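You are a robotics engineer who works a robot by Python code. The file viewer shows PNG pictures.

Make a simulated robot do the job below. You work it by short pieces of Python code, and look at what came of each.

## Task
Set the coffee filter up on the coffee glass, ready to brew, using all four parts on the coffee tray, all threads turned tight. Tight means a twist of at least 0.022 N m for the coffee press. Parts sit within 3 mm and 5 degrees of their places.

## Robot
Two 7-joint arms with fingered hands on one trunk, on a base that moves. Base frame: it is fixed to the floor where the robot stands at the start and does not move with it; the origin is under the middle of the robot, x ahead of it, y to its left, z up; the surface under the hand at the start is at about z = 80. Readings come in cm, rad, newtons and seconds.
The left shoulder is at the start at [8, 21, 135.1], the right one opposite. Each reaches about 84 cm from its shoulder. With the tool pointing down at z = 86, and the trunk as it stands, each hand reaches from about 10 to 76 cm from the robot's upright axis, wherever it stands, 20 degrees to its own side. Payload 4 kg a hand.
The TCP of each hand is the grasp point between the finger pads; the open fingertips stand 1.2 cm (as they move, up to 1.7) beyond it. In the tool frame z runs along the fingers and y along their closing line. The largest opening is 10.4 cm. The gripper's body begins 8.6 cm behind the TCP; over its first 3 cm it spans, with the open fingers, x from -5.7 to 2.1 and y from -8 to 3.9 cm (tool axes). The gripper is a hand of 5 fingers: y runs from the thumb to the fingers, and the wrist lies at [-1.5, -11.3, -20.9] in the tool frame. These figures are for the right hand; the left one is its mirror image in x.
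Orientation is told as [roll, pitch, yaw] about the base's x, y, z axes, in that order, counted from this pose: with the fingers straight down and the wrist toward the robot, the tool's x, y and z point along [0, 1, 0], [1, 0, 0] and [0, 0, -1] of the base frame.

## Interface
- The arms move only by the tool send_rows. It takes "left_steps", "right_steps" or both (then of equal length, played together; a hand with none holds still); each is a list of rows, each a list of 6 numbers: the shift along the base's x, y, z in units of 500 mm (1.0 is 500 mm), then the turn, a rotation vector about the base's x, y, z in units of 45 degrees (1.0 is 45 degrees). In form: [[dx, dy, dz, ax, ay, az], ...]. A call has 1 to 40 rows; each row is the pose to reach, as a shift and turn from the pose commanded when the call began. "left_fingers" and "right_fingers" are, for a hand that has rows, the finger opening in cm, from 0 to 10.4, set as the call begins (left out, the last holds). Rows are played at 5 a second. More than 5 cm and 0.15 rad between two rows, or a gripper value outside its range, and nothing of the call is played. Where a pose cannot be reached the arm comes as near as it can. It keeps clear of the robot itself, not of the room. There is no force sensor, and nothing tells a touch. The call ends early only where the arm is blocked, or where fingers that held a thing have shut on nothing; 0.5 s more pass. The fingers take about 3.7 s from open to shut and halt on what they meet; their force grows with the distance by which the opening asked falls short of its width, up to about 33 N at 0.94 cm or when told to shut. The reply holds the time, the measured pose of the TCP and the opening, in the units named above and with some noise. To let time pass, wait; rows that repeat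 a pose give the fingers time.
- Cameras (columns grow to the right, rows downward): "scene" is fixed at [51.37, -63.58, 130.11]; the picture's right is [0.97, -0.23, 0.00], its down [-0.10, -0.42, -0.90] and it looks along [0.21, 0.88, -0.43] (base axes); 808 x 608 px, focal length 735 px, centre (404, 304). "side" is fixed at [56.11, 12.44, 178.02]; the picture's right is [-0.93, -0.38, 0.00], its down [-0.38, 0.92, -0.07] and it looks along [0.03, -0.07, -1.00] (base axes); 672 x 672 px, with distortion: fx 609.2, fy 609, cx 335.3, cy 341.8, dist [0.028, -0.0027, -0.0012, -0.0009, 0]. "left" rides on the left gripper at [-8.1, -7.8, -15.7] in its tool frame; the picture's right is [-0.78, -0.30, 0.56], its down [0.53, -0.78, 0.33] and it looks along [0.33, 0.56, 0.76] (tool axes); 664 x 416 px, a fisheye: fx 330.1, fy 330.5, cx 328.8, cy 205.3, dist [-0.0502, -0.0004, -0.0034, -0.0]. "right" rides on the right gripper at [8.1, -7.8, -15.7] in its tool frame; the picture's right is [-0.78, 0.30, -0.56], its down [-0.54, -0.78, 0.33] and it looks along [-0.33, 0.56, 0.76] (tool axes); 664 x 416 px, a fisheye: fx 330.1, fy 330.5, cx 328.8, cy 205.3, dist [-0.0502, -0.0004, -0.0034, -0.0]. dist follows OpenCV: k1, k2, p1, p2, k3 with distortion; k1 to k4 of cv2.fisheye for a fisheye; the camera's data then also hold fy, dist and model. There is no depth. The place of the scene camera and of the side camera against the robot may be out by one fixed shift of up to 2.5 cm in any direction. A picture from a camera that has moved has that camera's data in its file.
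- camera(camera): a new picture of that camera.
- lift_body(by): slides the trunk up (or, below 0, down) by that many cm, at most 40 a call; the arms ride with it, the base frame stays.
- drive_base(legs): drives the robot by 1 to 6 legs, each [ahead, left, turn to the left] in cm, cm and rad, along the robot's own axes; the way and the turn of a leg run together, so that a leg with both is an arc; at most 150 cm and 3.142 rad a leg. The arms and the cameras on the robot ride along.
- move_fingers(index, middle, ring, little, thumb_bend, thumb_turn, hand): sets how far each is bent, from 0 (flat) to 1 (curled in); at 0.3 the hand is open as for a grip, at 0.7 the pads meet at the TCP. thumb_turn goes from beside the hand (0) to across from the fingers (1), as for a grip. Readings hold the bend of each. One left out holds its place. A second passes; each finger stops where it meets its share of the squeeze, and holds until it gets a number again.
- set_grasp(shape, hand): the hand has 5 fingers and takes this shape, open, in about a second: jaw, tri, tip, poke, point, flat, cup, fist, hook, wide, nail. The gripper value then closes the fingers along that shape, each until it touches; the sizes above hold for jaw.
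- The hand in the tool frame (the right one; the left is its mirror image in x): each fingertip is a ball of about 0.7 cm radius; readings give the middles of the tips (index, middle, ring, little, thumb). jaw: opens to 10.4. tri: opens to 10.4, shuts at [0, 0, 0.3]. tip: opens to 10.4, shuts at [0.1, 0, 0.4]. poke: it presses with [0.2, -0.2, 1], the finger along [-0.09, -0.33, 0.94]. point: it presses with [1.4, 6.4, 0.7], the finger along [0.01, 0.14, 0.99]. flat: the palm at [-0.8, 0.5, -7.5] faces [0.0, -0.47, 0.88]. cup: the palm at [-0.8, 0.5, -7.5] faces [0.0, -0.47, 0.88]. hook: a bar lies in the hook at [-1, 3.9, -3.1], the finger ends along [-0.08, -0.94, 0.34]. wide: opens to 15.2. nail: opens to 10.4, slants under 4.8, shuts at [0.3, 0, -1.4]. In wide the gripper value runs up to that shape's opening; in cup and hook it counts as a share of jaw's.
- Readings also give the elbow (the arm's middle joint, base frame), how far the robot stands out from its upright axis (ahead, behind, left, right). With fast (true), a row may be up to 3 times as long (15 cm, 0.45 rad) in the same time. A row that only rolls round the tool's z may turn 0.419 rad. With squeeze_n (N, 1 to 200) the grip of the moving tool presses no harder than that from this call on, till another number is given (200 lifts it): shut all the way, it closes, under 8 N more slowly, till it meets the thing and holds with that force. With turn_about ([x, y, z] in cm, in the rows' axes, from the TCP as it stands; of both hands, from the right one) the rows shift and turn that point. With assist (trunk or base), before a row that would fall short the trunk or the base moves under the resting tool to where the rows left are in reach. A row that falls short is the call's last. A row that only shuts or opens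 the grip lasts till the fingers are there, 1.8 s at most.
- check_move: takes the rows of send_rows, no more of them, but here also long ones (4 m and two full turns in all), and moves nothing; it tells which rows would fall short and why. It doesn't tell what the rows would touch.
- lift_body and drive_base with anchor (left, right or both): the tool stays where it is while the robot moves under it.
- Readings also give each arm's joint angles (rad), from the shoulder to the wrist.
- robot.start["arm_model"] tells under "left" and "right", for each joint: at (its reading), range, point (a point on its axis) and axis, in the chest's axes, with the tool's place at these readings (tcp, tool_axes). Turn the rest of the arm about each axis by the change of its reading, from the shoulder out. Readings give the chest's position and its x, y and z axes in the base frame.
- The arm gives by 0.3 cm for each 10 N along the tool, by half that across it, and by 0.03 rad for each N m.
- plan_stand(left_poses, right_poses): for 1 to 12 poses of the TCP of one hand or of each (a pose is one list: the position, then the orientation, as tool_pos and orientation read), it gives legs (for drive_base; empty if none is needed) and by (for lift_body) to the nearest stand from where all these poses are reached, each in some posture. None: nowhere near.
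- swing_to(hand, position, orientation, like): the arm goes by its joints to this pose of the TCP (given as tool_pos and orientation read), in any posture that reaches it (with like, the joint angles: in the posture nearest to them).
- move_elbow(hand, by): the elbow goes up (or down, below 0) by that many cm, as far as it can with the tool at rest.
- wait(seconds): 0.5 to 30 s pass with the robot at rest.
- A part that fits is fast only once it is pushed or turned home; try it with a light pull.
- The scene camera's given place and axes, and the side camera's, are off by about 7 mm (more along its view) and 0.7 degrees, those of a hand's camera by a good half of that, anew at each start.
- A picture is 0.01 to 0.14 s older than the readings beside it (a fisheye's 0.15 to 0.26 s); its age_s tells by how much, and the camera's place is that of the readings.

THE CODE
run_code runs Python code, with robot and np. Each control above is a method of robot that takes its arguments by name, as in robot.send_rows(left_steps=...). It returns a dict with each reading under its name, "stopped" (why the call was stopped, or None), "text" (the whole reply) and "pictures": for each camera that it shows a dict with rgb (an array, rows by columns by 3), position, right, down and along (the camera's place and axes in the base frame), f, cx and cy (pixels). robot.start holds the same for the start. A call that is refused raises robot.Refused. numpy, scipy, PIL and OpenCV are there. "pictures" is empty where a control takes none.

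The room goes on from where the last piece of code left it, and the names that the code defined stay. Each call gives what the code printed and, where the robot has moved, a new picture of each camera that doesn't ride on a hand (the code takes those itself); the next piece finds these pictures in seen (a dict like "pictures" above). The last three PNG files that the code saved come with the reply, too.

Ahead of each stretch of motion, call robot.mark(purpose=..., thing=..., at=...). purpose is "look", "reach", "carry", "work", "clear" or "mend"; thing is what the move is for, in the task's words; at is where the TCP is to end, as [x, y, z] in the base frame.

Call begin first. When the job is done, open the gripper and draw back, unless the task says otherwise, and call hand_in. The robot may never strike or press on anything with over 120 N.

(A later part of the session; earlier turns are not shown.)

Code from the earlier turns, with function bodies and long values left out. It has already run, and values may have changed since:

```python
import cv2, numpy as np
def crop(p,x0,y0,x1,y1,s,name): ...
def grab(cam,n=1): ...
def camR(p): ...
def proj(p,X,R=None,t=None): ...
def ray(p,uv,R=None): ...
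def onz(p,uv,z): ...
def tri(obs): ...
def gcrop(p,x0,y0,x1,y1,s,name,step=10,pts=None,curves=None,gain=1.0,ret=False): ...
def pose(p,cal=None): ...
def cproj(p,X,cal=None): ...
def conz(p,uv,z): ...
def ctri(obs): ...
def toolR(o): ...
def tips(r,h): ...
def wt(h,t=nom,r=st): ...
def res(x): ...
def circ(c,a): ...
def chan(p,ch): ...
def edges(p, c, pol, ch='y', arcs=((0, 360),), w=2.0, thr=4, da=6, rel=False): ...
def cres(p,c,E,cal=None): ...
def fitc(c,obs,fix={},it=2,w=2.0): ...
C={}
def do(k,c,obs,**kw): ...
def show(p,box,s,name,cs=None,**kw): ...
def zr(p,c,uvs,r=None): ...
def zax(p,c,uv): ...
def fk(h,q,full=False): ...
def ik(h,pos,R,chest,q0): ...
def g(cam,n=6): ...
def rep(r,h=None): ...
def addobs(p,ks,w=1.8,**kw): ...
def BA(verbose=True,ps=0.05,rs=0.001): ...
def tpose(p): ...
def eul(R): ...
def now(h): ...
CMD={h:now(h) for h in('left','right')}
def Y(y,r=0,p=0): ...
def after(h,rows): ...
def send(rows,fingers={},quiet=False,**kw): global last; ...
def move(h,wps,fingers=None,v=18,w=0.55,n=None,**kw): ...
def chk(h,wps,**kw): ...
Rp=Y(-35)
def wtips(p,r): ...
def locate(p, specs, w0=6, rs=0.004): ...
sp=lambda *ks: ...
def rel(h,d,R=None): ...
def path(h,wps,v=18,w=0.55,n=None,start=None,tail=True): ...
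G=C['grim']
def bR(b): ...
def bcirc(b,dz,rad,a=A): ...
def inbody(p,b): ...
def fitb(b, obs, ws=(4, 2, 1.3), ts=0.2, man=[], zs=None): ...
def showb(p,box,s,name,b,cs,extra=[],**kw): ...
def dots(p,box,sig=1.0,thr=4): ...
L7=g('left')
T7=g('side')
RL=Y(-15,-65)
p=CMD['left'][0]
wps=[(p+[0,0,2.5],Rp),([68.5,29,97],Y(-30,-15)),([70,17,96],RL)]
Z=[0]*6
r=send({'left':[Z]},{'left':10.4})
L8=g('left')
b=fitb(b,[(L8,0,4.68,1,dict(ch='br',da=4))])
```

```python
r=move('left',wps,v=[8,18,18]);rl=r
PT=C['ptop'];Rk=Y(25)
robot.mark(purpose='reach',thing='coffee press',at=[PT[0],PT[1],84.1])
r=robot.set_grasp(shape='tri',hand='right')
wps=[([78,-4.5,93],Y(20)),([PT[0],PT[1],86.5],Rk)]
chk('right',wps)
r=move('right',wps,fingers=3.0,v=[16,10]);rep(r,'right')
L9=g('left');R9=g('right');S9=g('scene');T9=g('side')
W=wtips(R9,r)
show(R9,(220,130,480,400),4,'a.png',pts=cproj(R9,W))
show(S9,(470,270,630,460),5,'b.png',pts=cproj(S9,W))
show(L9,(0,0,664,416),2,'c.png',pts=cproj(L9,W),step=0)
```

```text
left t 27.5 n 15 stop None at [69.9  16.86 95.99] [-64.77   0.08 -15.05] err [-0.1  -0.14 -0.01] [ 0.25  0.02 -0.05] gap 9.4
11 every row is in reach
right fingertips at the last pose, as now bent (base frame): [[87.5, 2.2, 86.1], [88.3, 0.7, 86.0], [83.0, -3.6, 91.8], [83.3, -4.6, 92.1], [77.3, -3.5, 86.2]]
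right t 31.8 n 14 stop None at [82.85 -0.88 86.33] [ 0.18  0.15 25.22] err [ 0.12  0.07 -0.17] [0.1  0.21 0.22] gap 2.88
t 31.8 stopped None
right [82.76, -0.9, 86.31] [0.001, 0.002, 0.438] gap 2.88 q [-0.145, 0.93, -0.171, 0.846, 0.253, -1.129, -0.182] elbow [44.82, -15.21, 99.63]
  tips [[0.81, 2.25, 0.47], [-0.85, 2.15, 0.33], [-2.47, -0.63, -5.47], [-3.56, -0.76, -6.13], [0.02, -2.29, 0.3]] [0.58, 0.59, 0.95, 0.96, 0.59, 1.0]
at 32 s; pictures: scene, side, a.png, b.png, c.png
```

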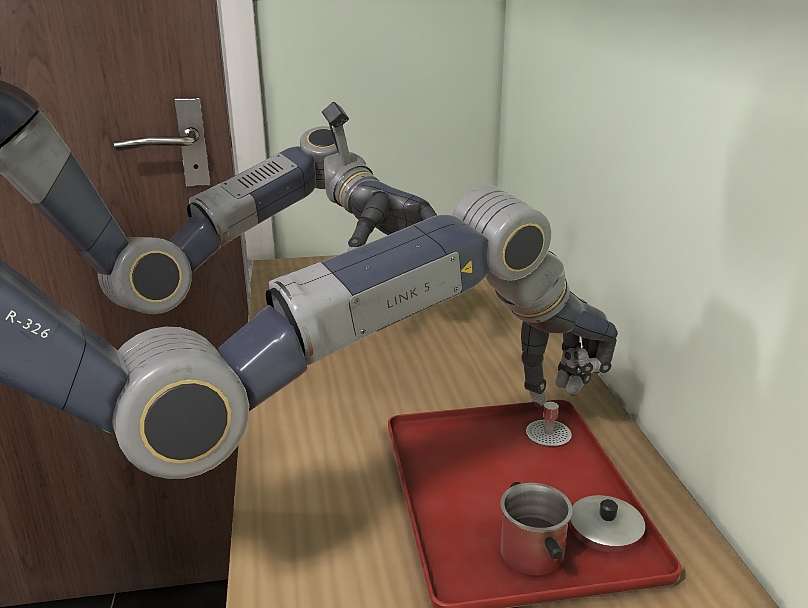

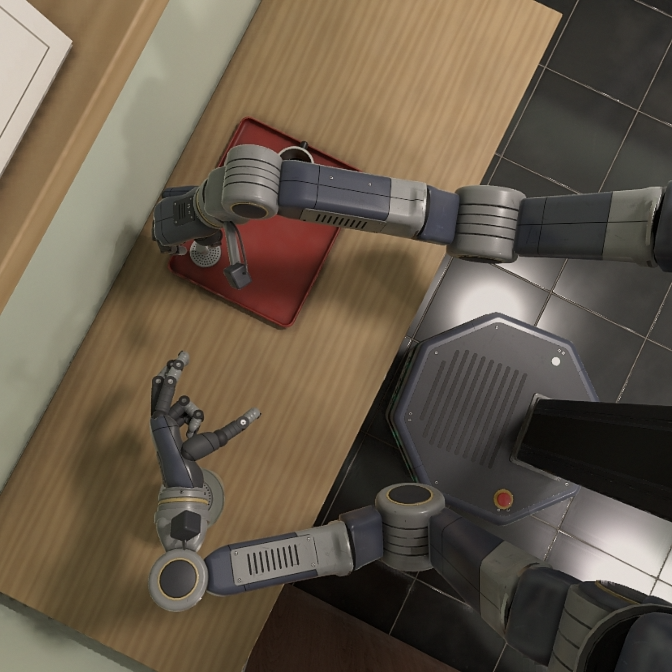

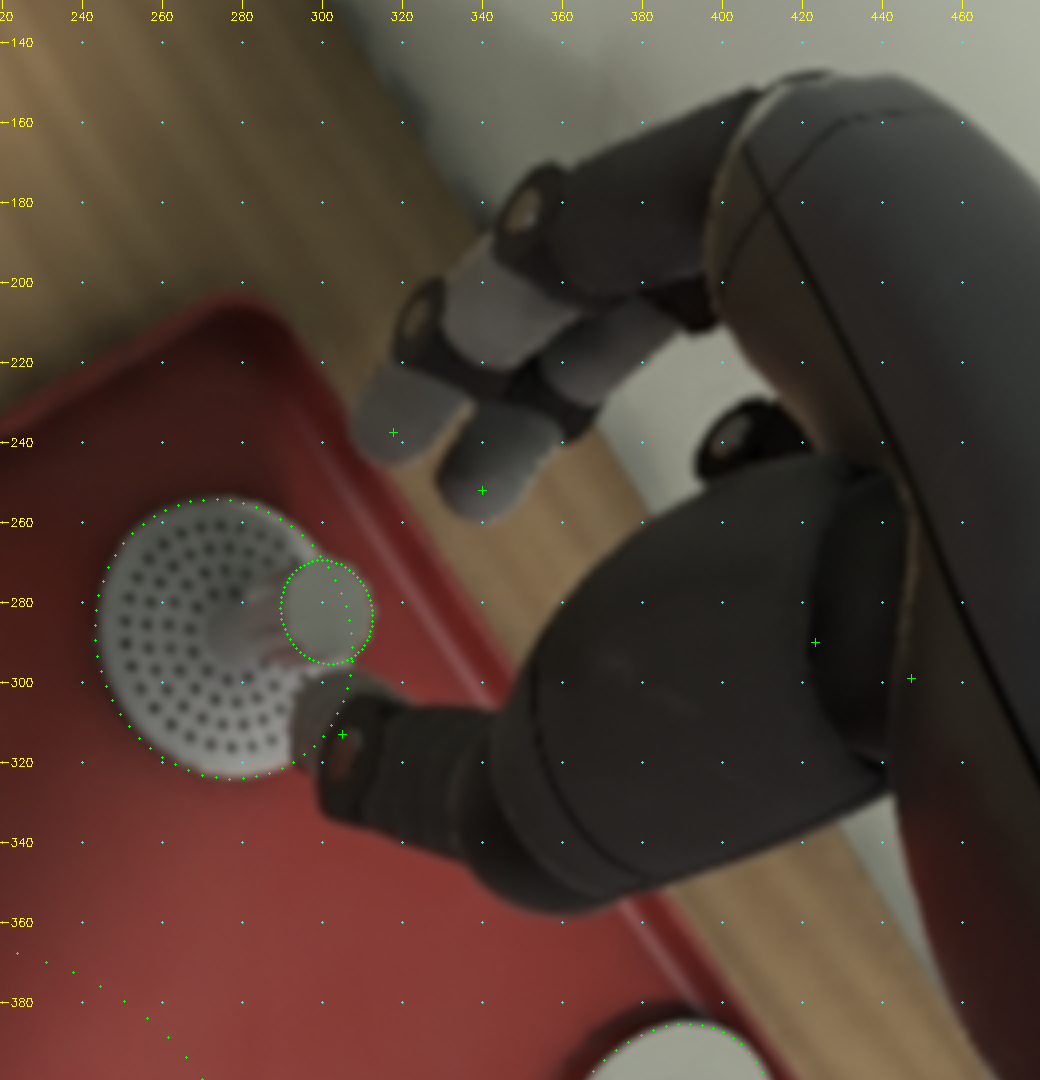

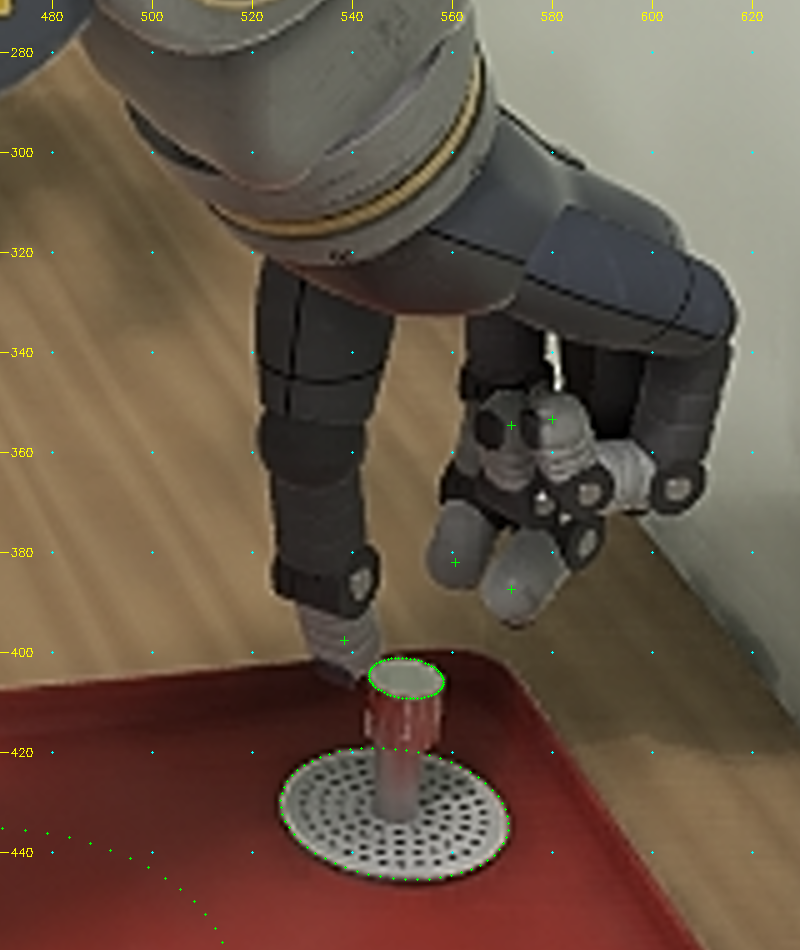

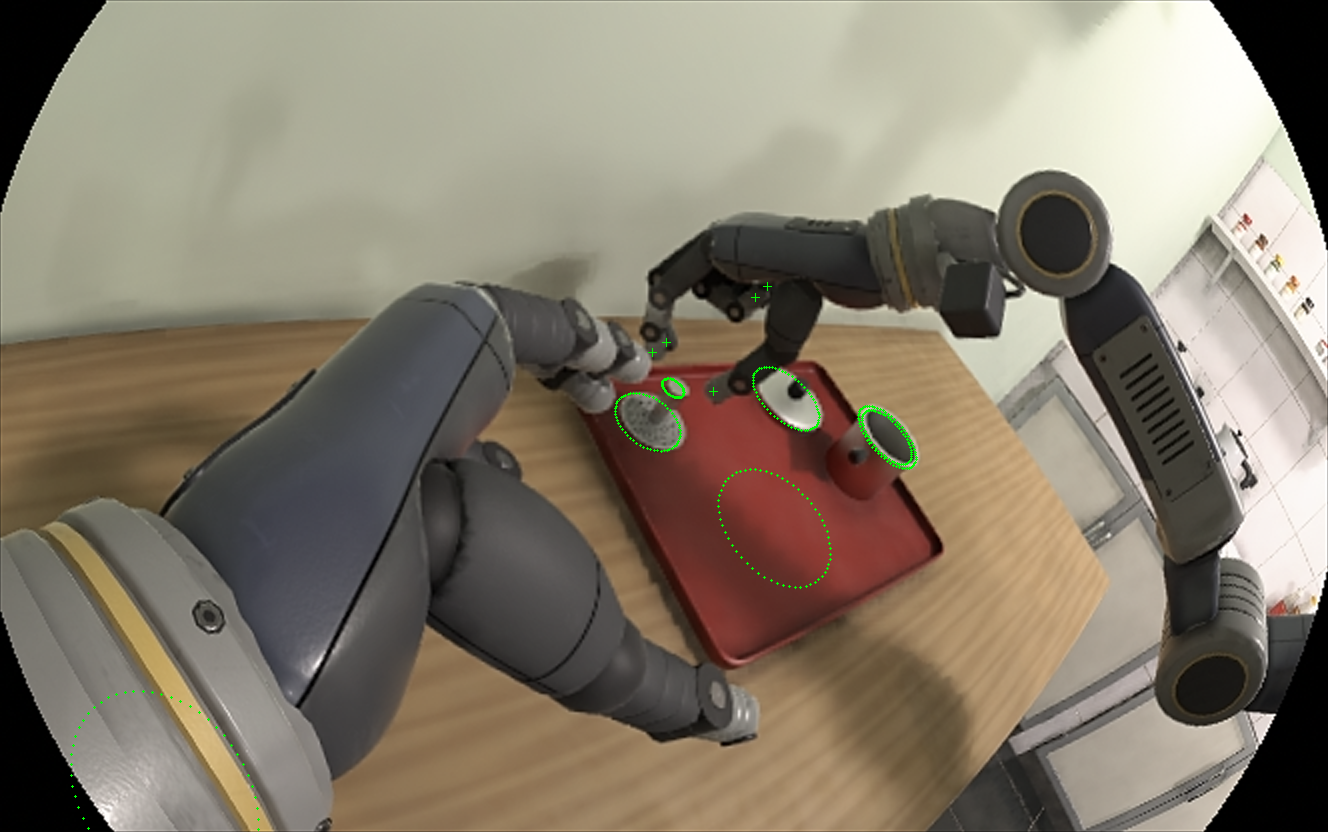

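```python
x,L9c=locate(L9,sp('crim','lid','pdisc','ptop'),3);x,R9c=locate(R9,sp('pdisc','ptop','lid'),3)
t,R=tpose(R9c);print(t,eul(R))
gcrop(L9,305,110,425,215,9,'a.png',10,gain=1.6,pts=cproj(L9c,wtips(R9c,r)))
gcrop(R9,280,155,400,345,6,'b.png',10,gain=1.8)
for nm,a,b_ in[('DIP',(323.3,208.5),(325,166)),('PIP',(350,181.5),(330,149)),('IP',(305.5,318.5),(369,192))]:
    X,e=ctri([(R9c,a),(L9c,b_)]);print(nm,(R.T@(X-t)).round(2),e)
```

```text
shift [ 0.01  0.36 -0.1 ] turn [ 0.01 -0.03  0.04] [(60, np.float64(0.39)), (44, np.float64(0.19)), (57, np.float64(0.2)), (18, np.float64(0.2))]
shift [-0.08 -0.   -0.01] turn [0.08 0.03 0.03] [(50, np.float64(0.25)), (14, np.float64(0.25)), (25, np.float64(0.1))]
[82.74320425 -0.92145076 86.34499758] [ 0.13  0.18 25.19]
DIP [ 1.8   3.14 -1.03] [array([-0.1,  0.1]), array([-0. , -0.1])]
PIP [ 2.02  3.72 -3.51] [array([-0.1,  0.1]), array([-0., -0.])]
IP [ 0.81 -3.04 -1.51] [array([ 0.3, -0.3]), array([0.1, 0.2])]
at 32 s; pictures: a.png, b.png
```

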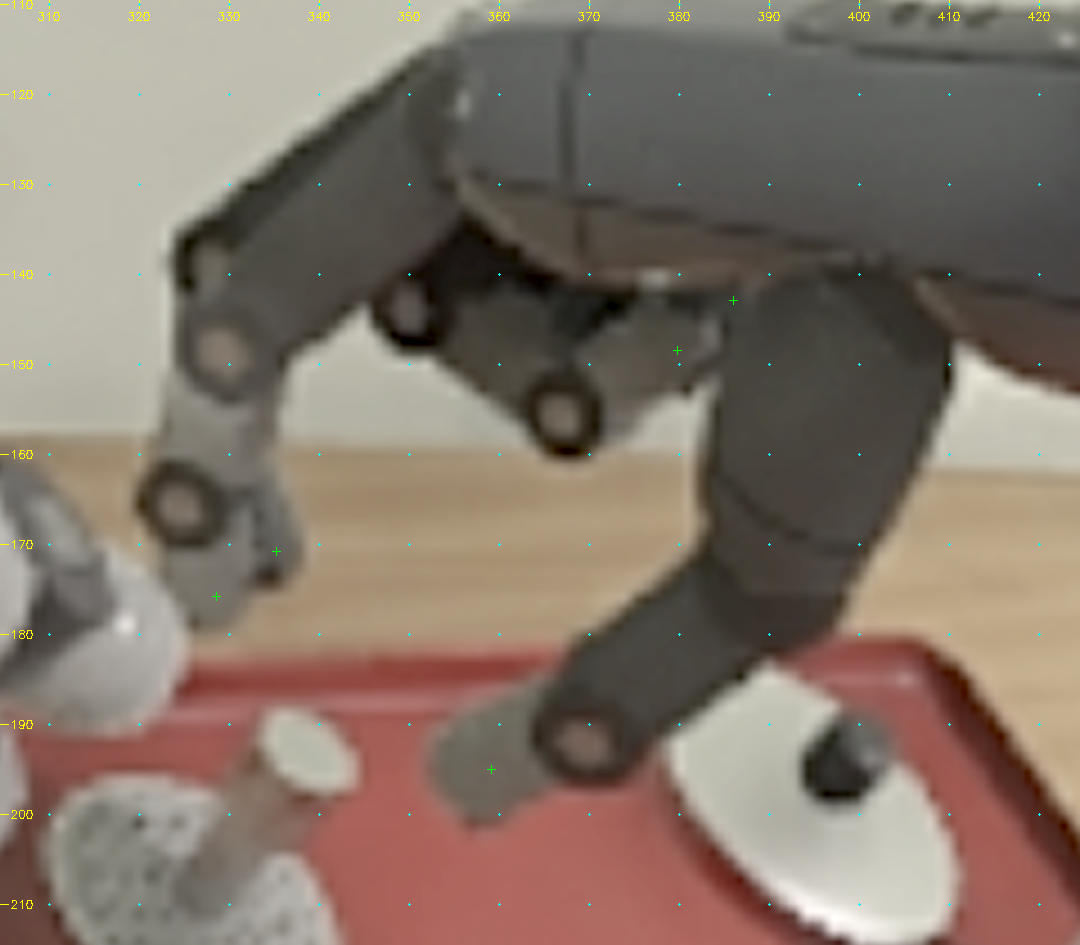

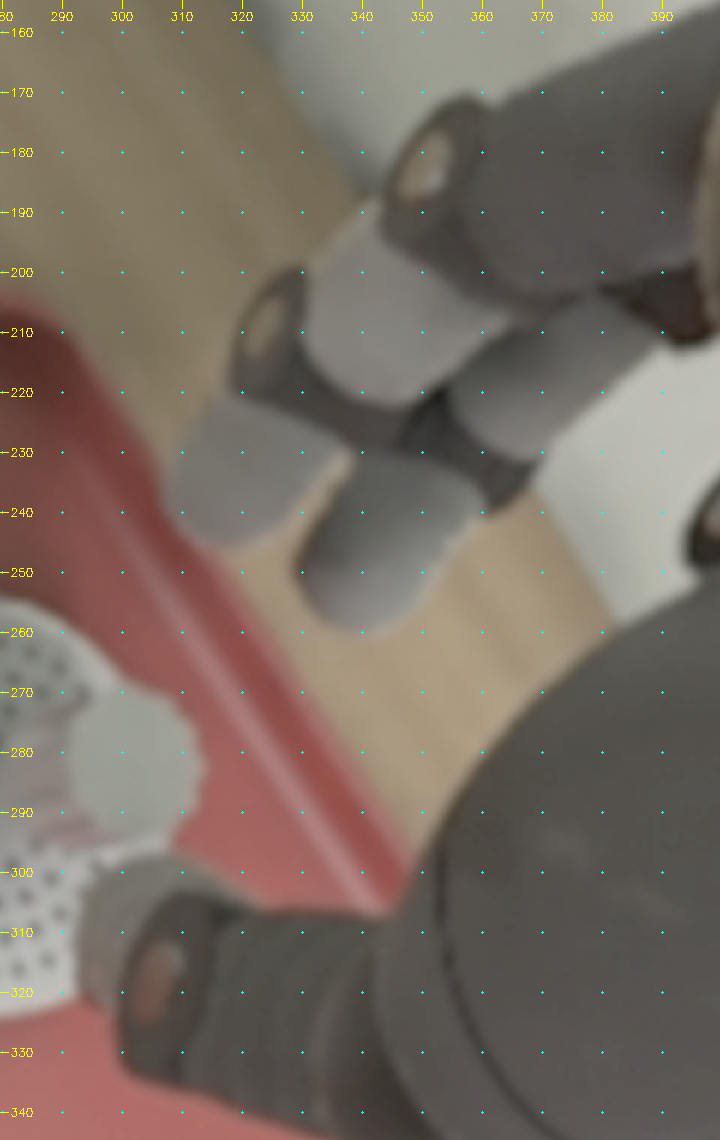

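```python
r=move('right',[rel('right',[-0.04,-0.04,-2.3])],v=4);rep(r,'right')
Ra=g('right');Sa=g('scene')
x,Rac=locate(Ra,sp('pdisc','ptop','lid'),3);t,R=tpose(Rac);print(t,eul(R),'knob in tool',R.T@(PT[:3]-t))
W=wtips(Rac,r)
show(Rac,(240,200,400,360),6,'a.png',pts=cproj(Rac,W))
show(Sa,(500,360,610,460),8,'b.png',pts=cproj(Sa,W))
```

```text
right t 36.1 n 5 stop None at [82.65 -1.04 84.07] [ 0.04  0.2  25.2 ] err [-0.04 -0.06 -0.13] [-0.05  0.19  0.2 ] gap 2.88
t 36.1 stopped None
right [82.79, -1.1, 84.05] [-0.001, 0.004, 0.436] gap 2.88 q [-0.147, 0.906, -0.171, 0.813, 0.251, -1.075, -0.192] elbow [44.68, -15.2, 99.08]
  tips [[0.81, 2.25, 0.47], [-0.85, 2.15, 0.33], [-2.47, -0.63, -5.47], [-3.56, -0.76, -6.13], [0.02, -2.29, 0.3]] [0.58, 0.59, 0.95, 0.96, 0.59, 1.0]
shift [-0.03  0.03  0.03] turn [ 0.19 -0.02  0.07] [(44, np.float64(0.35)), (16, np.float64(0.1)), (24, np.float64(0.11))]
[82.62279625 -1.01730029 84.10300829] [ 0.21  0.1  25.27] knob in tool [ 0.01871989  0.12964545 -0.0856129 ]
at 36 s; pictures: scene, side, a.png, b.png
```

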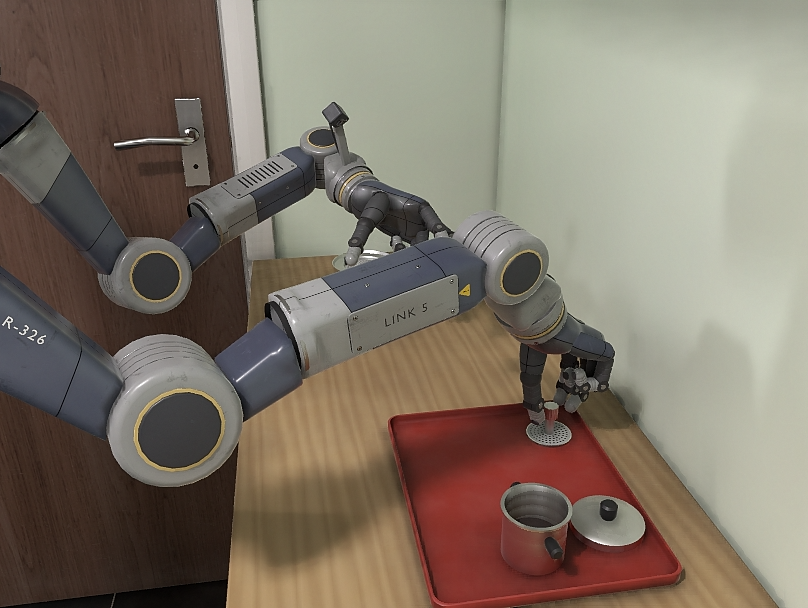

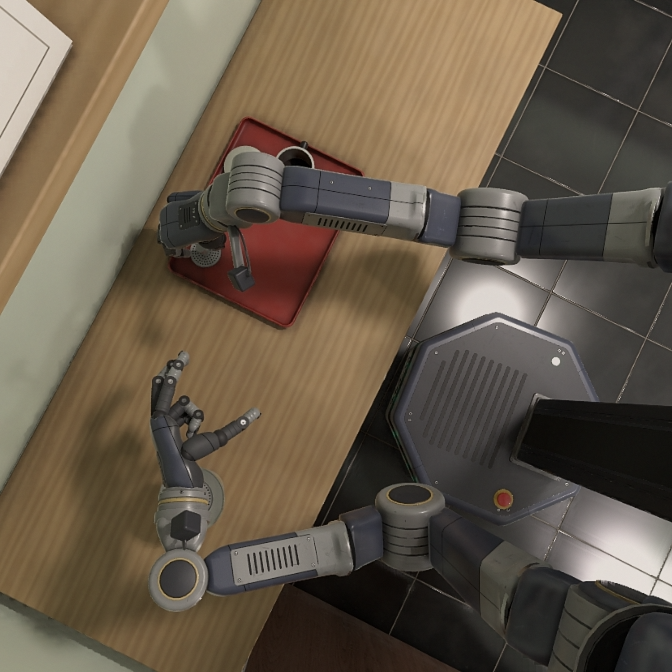

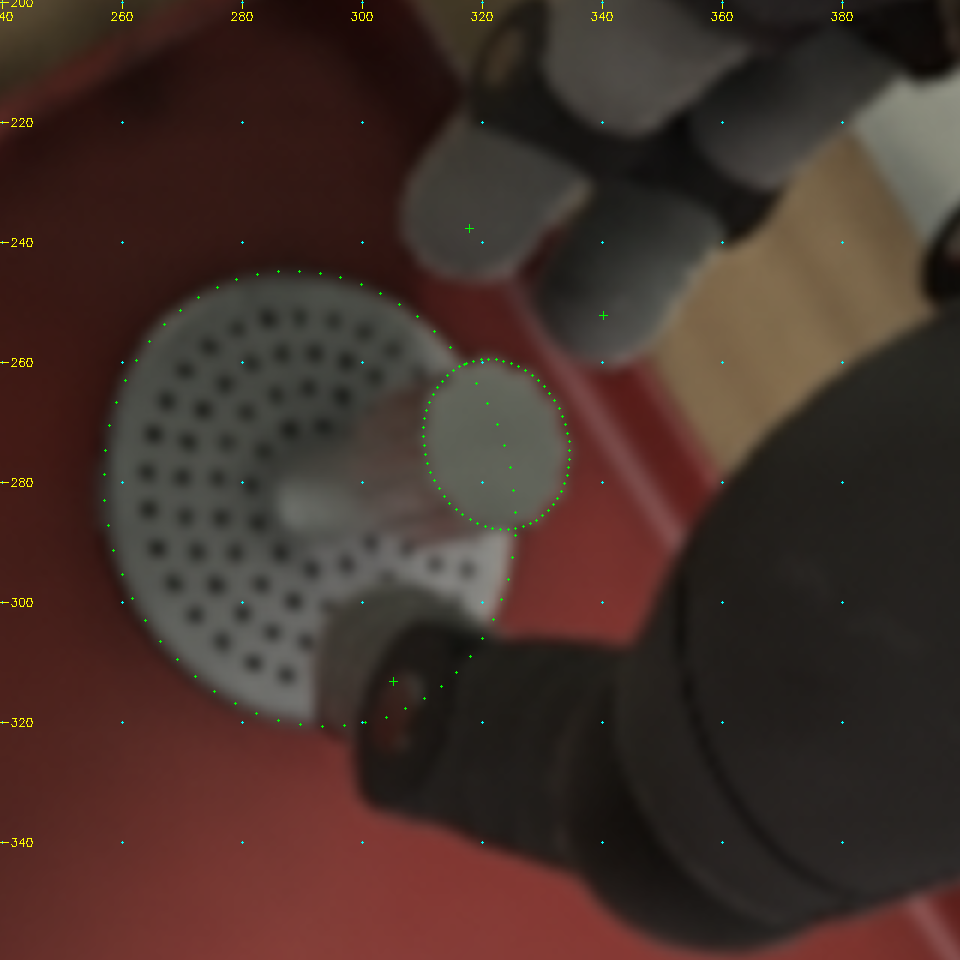

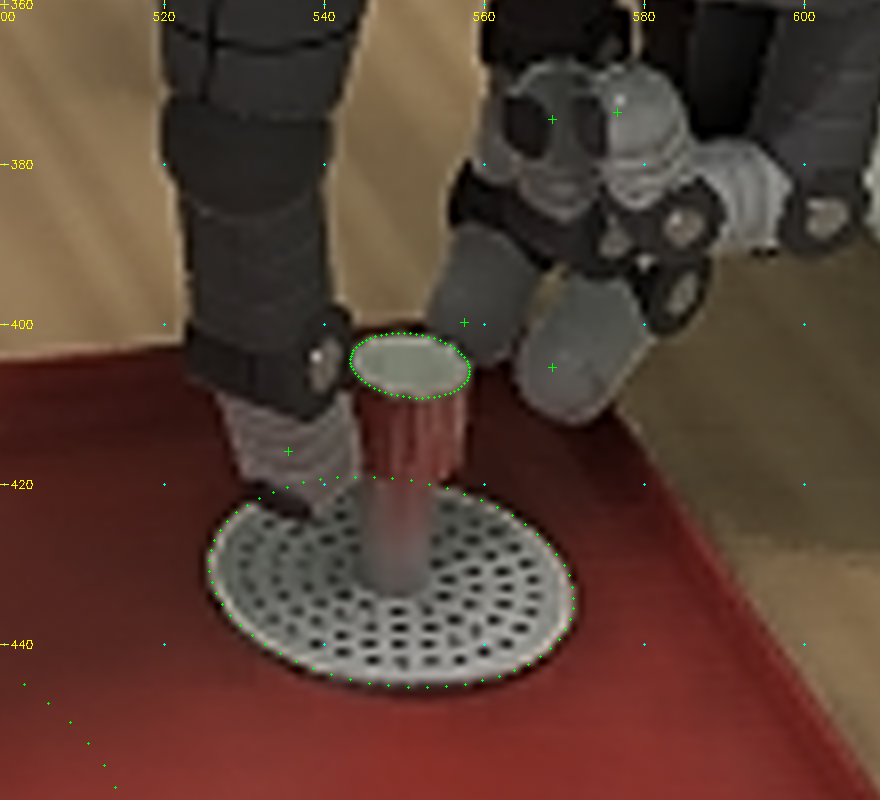

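```python
r=send({'right':[Z]},{'right':0},squeeze_n=8);rep(r,'right')
Rb=g('right');Sb=g('scene');Lb=g('left')
x,Rbc=locate(Rb,sp('lid'),3,rs=0.001)
t,R=tpose(Rb);W=wtips(Rb,r)
PH=3.55
def fitpress(b,ps,**kw):
    return fitb(b,[o for p in ps for o in((p,0,0.81,2,dict(da=15)),(p,-PH,2.52,1,dict(da=5)))],**kw)
bp=fitpress([*PT[:3],0,0],[Rb,Sb],ws=(3,2,1.3));print('knob in tool',R.T@(bp[:3]-t))
PC=[(0,0.81),(-PH,2.52)]
showb(Rb,(240,200,400,360),6,'a.png',bp,PC,pts=cproj(Rb,W),gain=1.4)
showb(Sb,(500,360,610,460),8,'b.png',bp,PC,pts=cproj(Sb,W))
```

```text
right t 40.2 n 1 stop None at [82.63 -1.01 84.23] [-0.03  0.09 25.03] err [-0.06 -0.03  0.03] [-0.07  0.07  0.03] gap 0.76
t 40.2 stopped None
right [82.64, -1.06, 84.07] [-0.001, 0.004, 0.436] gap 0.76 q [-0.145, 0.902, -0.171, 0.82, 0.251, -1.077, -0.192] elbow [44.75, -15.39, 98.81]
  tips [[0.93, 1.24, 0.33], [-1.05, 1.01, 0.32], [-2.48, -0.67, -6.09], [-3.65, -0.81, -6.69], [0.12, -1.08, 0.32]] [0.66, 0.68, 0.99, 1.0, 0.67, 1.0]
shift [-0.02 -0.06 -0.14] turn [ 0.  0. -0.] [(24, np.float64(0.09))]
body [83.05 -0.78 84.22] tilt [-0.8  0.5] [(16, 0.31), (44, 0.2), (22, 0.62), (68, 0.5)]
knob in tool [0.02929338 0.4739486  0.01468885]
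at 41 s; pictures: scene, side, a.png, b.png
```

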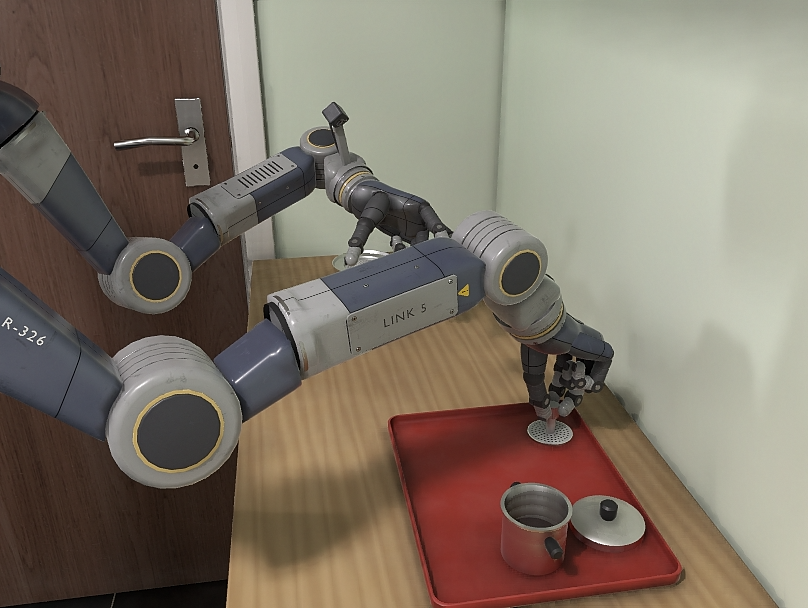

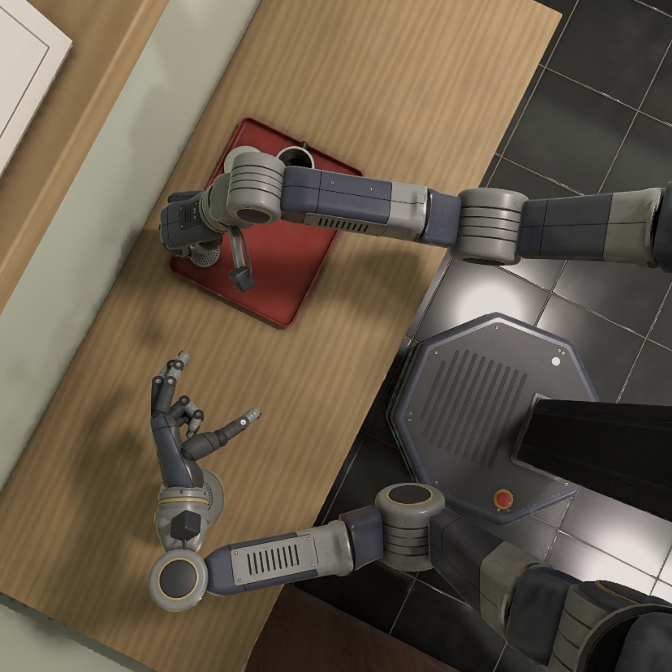

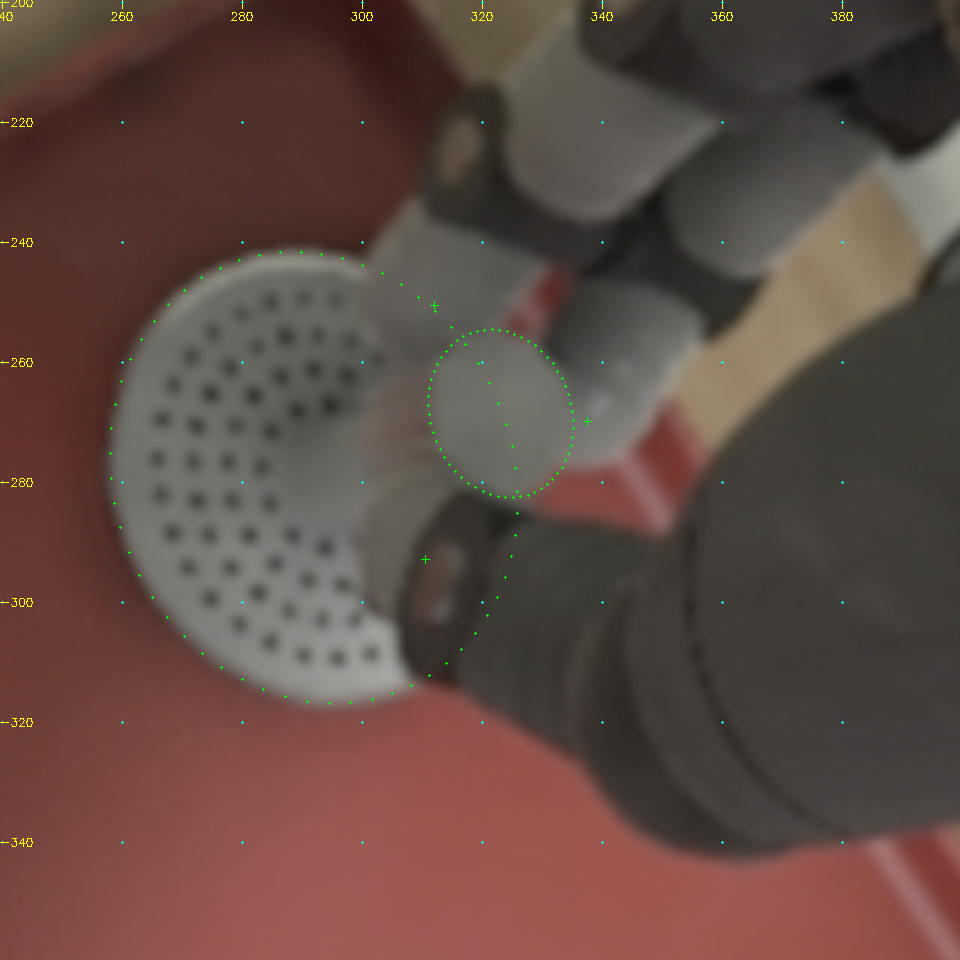

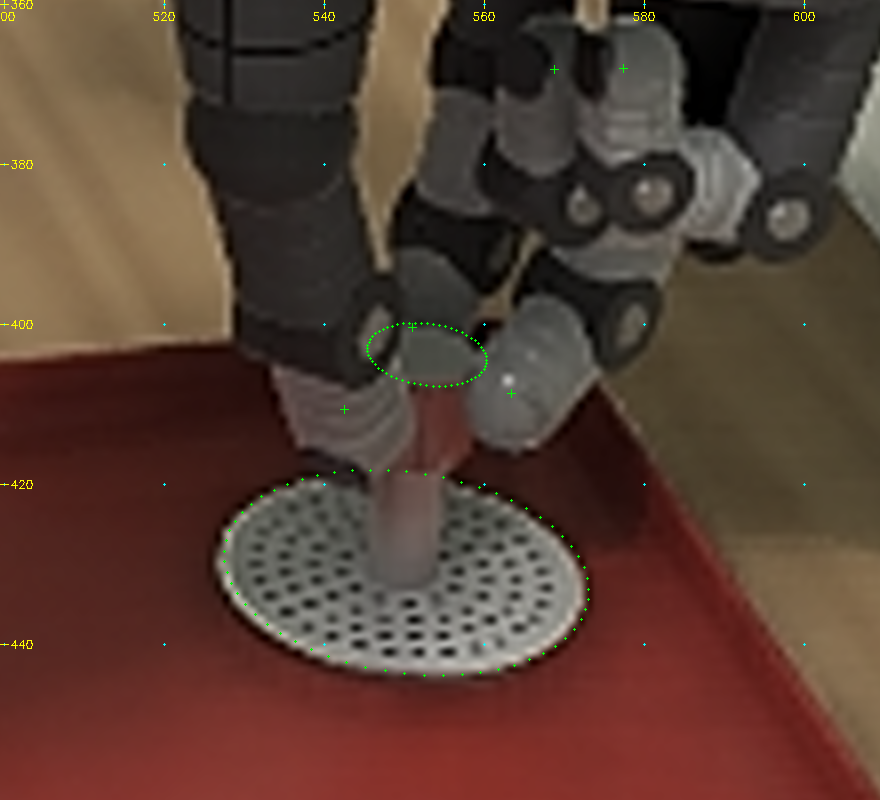

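```python
CH=np.array([73.96,-17.5,85.8]);KO=np.array([0.03,0.42,0])
def at(c,z,psi,ko=None):
    R=Y(psi);ko=KO if ko is None else ko;return np.array([c[0],c[1],z])-R@[ko[0],ko[1],0],R
p=CMD['right'][0]
wps=[(p+[0,0,2.5],Rk),([80,-7,91.5],Y(50)),at(CH,90.3,95)]
chk('right',wps+[at(CH,86.3,95)]);chk('right',wps+[at(CH,86.3,95),at(CH,86,105)])
rows=path('right',wps+[at(CH,86.3,95),at(CH,86,0),at(CH,85.8,-75)],n=40);print(robot.check_move(right_steps=rows)['text'])
robot.mark(purpose='carry',thing='coffee press into the filter chamber',at=[CH[0],CH[1],86.5])
r=move('right',wps,v=[8,16,12]);rep(r,'right')
Rc=g('right');Sc=g('scene');Lc=g('left');Tc=g('side')
t,R=tpose(Rc);W=wtips(Rc,r)
bp=fitpress([*(t+R@KO),0,0],[Rc],ws=(3,2,1.3));print('knob in tool',R.T@(bp[:3]-t))
showb(Rc,(220,200,400,360),6,'a.png',bp,PC,[C['crim'],C['crimi']],pts=cproj(Rc,W),gain=1.4)
showb(Sc,(480,410,620,590),6,'b.png',bp,PC,[C['crim'],C['crimi']],pts=cproj(Sc,W))
```

```text
16 every row is in reach
right fingertips at the last pose, as now bent (base frame): [[72.9, -17.0, 85.8], [74.7, -16.9, 85.8], [76.5, -18.2, 92.8], [77.6, -18.1, 93.3], [74.0, -19.1, 85.9]]
17 every row is in reach
right fingertips at the last pose, as now bent (base frame): [[72.8, -17.1, 85.5], [74.6, -16.7, 85.5], [76.6, -17.8, 92.5], [77.7, -17.5, 93.0], [74.3, -19.0, 85.6]]
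every row is in reach
right fingertips at the last pose, as now bent (base frame): [[74.9, -18.0, 85.3], [73.1, -18.4, 85.3], [71.1, -17.3, 92.3], [70.0, -17.6, 92.8], [73.4, -16.1, 85.4]]
right t 46.1 n 15 stop None at [ 73.85 -17.91  90.38] [ 0.28 -0.09 95.16] err [-0.18  0.01  0.08] [0.06 0.28 0.16] gap 0.68
t 46.1 stopped None
right [73.95, -18.05, 90.24] [0.003, 0.002, 1.661] gap 0.68 q [0.253, 1.107, -0.169, 0.654, 0.81, -1.862, -1.653] elbow [46.97, -24.96, 103.86]
  tips [[0.96, 1.12, 0.36], [-0.85, 1.01, 0.43], [-2.59, -0.49, -6.59], [-3.73, -0.5, -7.05], [-0.03, -1.17, 0.25]] [0.67, 0.68, 1.0, 1.0, 0.67, 1.0]
body [ 73.64 -17.63  90.6 ] tilt [-2.5  0.2] [(9, 0.23), (33, 0.17)]
knob in tool [ 0.17644512  0.30516313 -0.20859251]
at 47 s; pictures: scene, side, a.png, b.png
```

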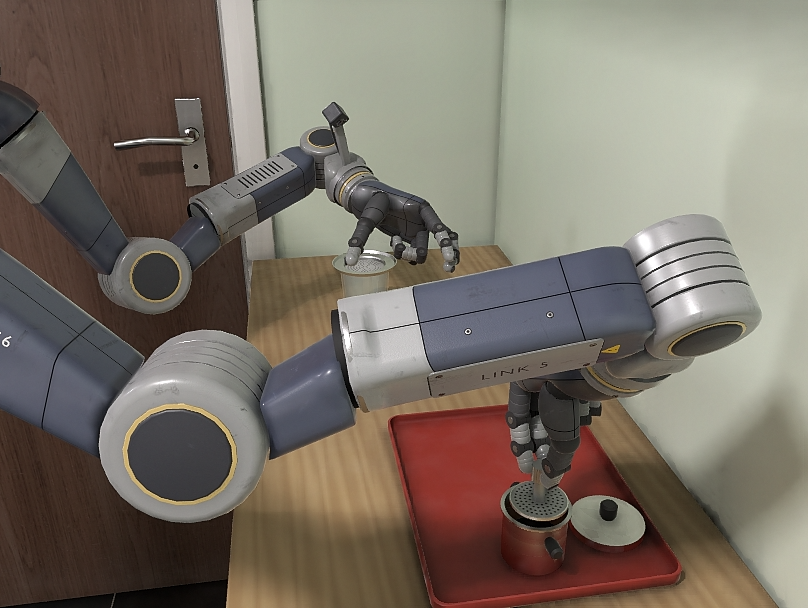

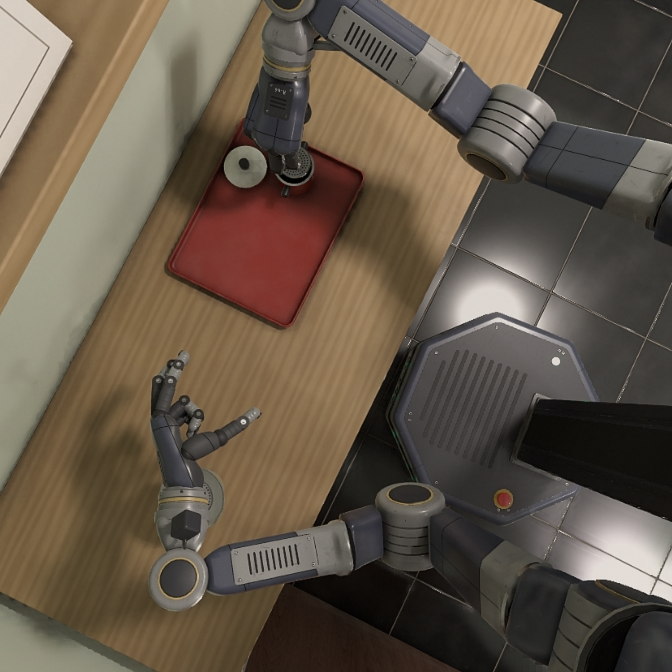

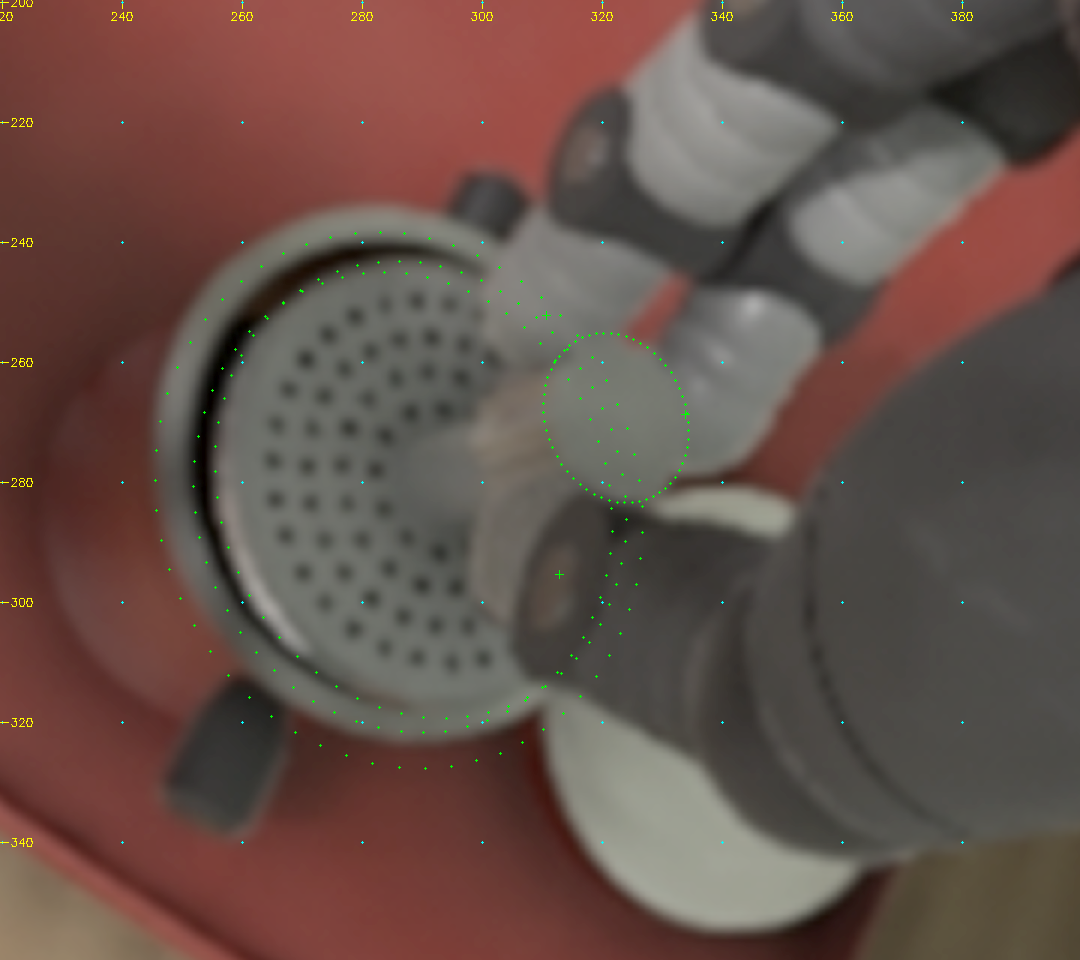

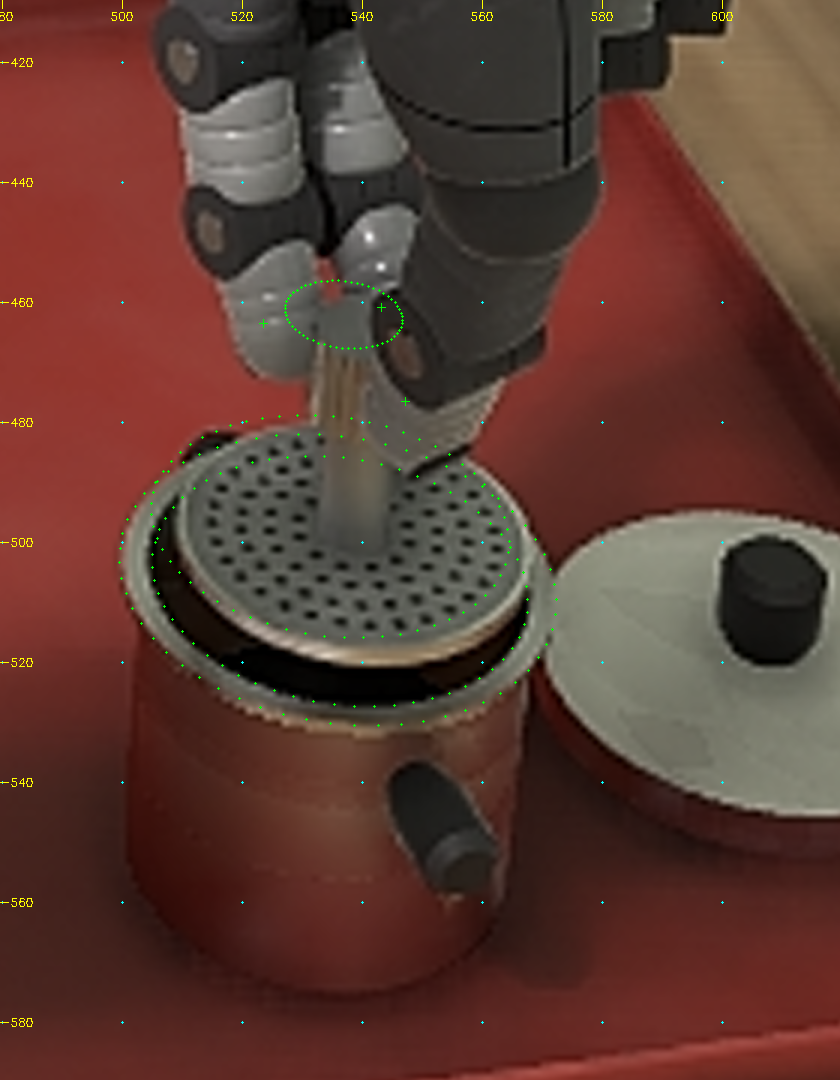

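```python
x,Rcc=locate(Rc,[(C['crim'],1,dict(ch='gr')),(C['lid'],1,{})],6);rc=r
HD=np.array([73.76,-13.55,84.58])
robot.mark(purpose='reach',thing='handle of the filter chamber',at=list(HD))
wps=[([72.8,-1,89.5],RL),([73.7,-10.6,85.6],RL)]
chk('left',wps+[(HD,RL)])
r=move('left',wps,fingers=2.8,v=[12,8],squeeze_n=8);rep(r);rl=r
Ld=g('left');Sd=g('scene');Td=g('side');Rd=g('right')
x,Ldc=locate(Ld,[(C['crim'],1,dict(ch='gr',rel=True,arcs=((-100,100),),da=4)),(C['lid'],1,{})],6);print(tpose(Ldc)[0],eul(tpose(Ldc)[1]))
W=wtips(Ldc,r);print(W.round(2))
ks=[C[k] for k in('crim','crimi','lid')]
show(Ldc,(240,120,480,360),4.5,'a.png',cs=ks,pts=cproj(Ldc,np.r_[W,[HD]]),gain=1.3)
show(Rcc,(240,150,400,360),5,'b.png',cs=ks,pts=cproj(Rcc,np.r_[W,[HD]])) if 0 else None
x,Rdc=locate(Rd,[(C['crim'],1,dict(ch='gr')),(C['lid'],1,{})],6)
show(Rdc,(230,150,400,360),5,'b.png',cs=ks,pts=cproj(Rdc,np.r_[W,[HD]]),gain=1.3)
show(Td,(220,130,340,260),7,'c.png',cs=ks,pts=cproj(Td,np.r_[W,[HD]]),gain=1.3)
```

```text
shift [ 0.17 -0.26 -0.06] turn [ 0.05 -0.06  0.05] [(35, np.float64(0.19)), (30, np.float64(0.16))]
12 every row is in reach
left fingertips at the last pose, as now bent (base frame): [[79.2, -15.6, 85.2], [79.4, -15.0, 83.5], [74.6, -7.4, 84.6], [74.6, -6.4, 83.9], [67.9, -12.1, 84.5]]
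left t 50.8 n 17 stop None at [ 73.54 -10.47  85.74] [-64.73   0.05 -15.05] err [-0.16  0.13  0.14] [ 0.28 -0.02 -0.05] gap 2.73
t 50.8 stopped None
left [73.58, -10.36, 85.55] [-1.128, 0.001, -0.262] gap 2.73 q [-0.421, 0.665, 0.34, 0.829, 1.009, -0.965, -0.159] elbow [37.72, 16.3, 94.3]
  tips [[-0.93, 2.1, 0.32], [0.94, 2.07, 0.43], [2.53, -0.68, -5.49], [3.57, -0.84, -6.16], [-0.05, -2.21, 0.35]] [0.59, 0.59, 0.95, 0.96, 0.6, 1.0]
right [73.81, -18.09, 90.22] [0.003, 0.0, 1.661] gap 0.81 q [0.253, 1.107, -0.168, 0.656, 0.81, -1.862, -1.653] elbow [47.32, -25.01, 103.87]
  tips [[0.78, 1.14, 0.47], [-0.85, 1.03, 0.38], [-2.59, -0.49, -6.59], [-3.73, -0.5, -7.05], [-0.03, -1.17, 0.25]] [0.67, 0.68, 1.0, 1.0, 0.67, 1.0]
shift [ 0.09  0.22 -0.19] turn [-0.03 -0.    0.01] [(50, np.float64(0.13)), (29, np.float64(0.2))]
[ 73.63826222 -10.24882156  85.55090539] [-64.75   0.04 -15.04]
[[ 75.49 -11.46  86.25]
 [ 75.64 -10.77  84.52]
 [ 74.55  -4.23  85.6 ]
 [ 74.67  -3.18  84.95]
 [ 71.42 -10.    85.45]]
shift [ 0.28 -0.12  0.01] turn [ 0.1  -0.08  0.14] [(35, np.float64(0.21)), (29, np.float64(0.29))]
at 51 s; pictures: scene, side, a.png, b.png, c.png
```

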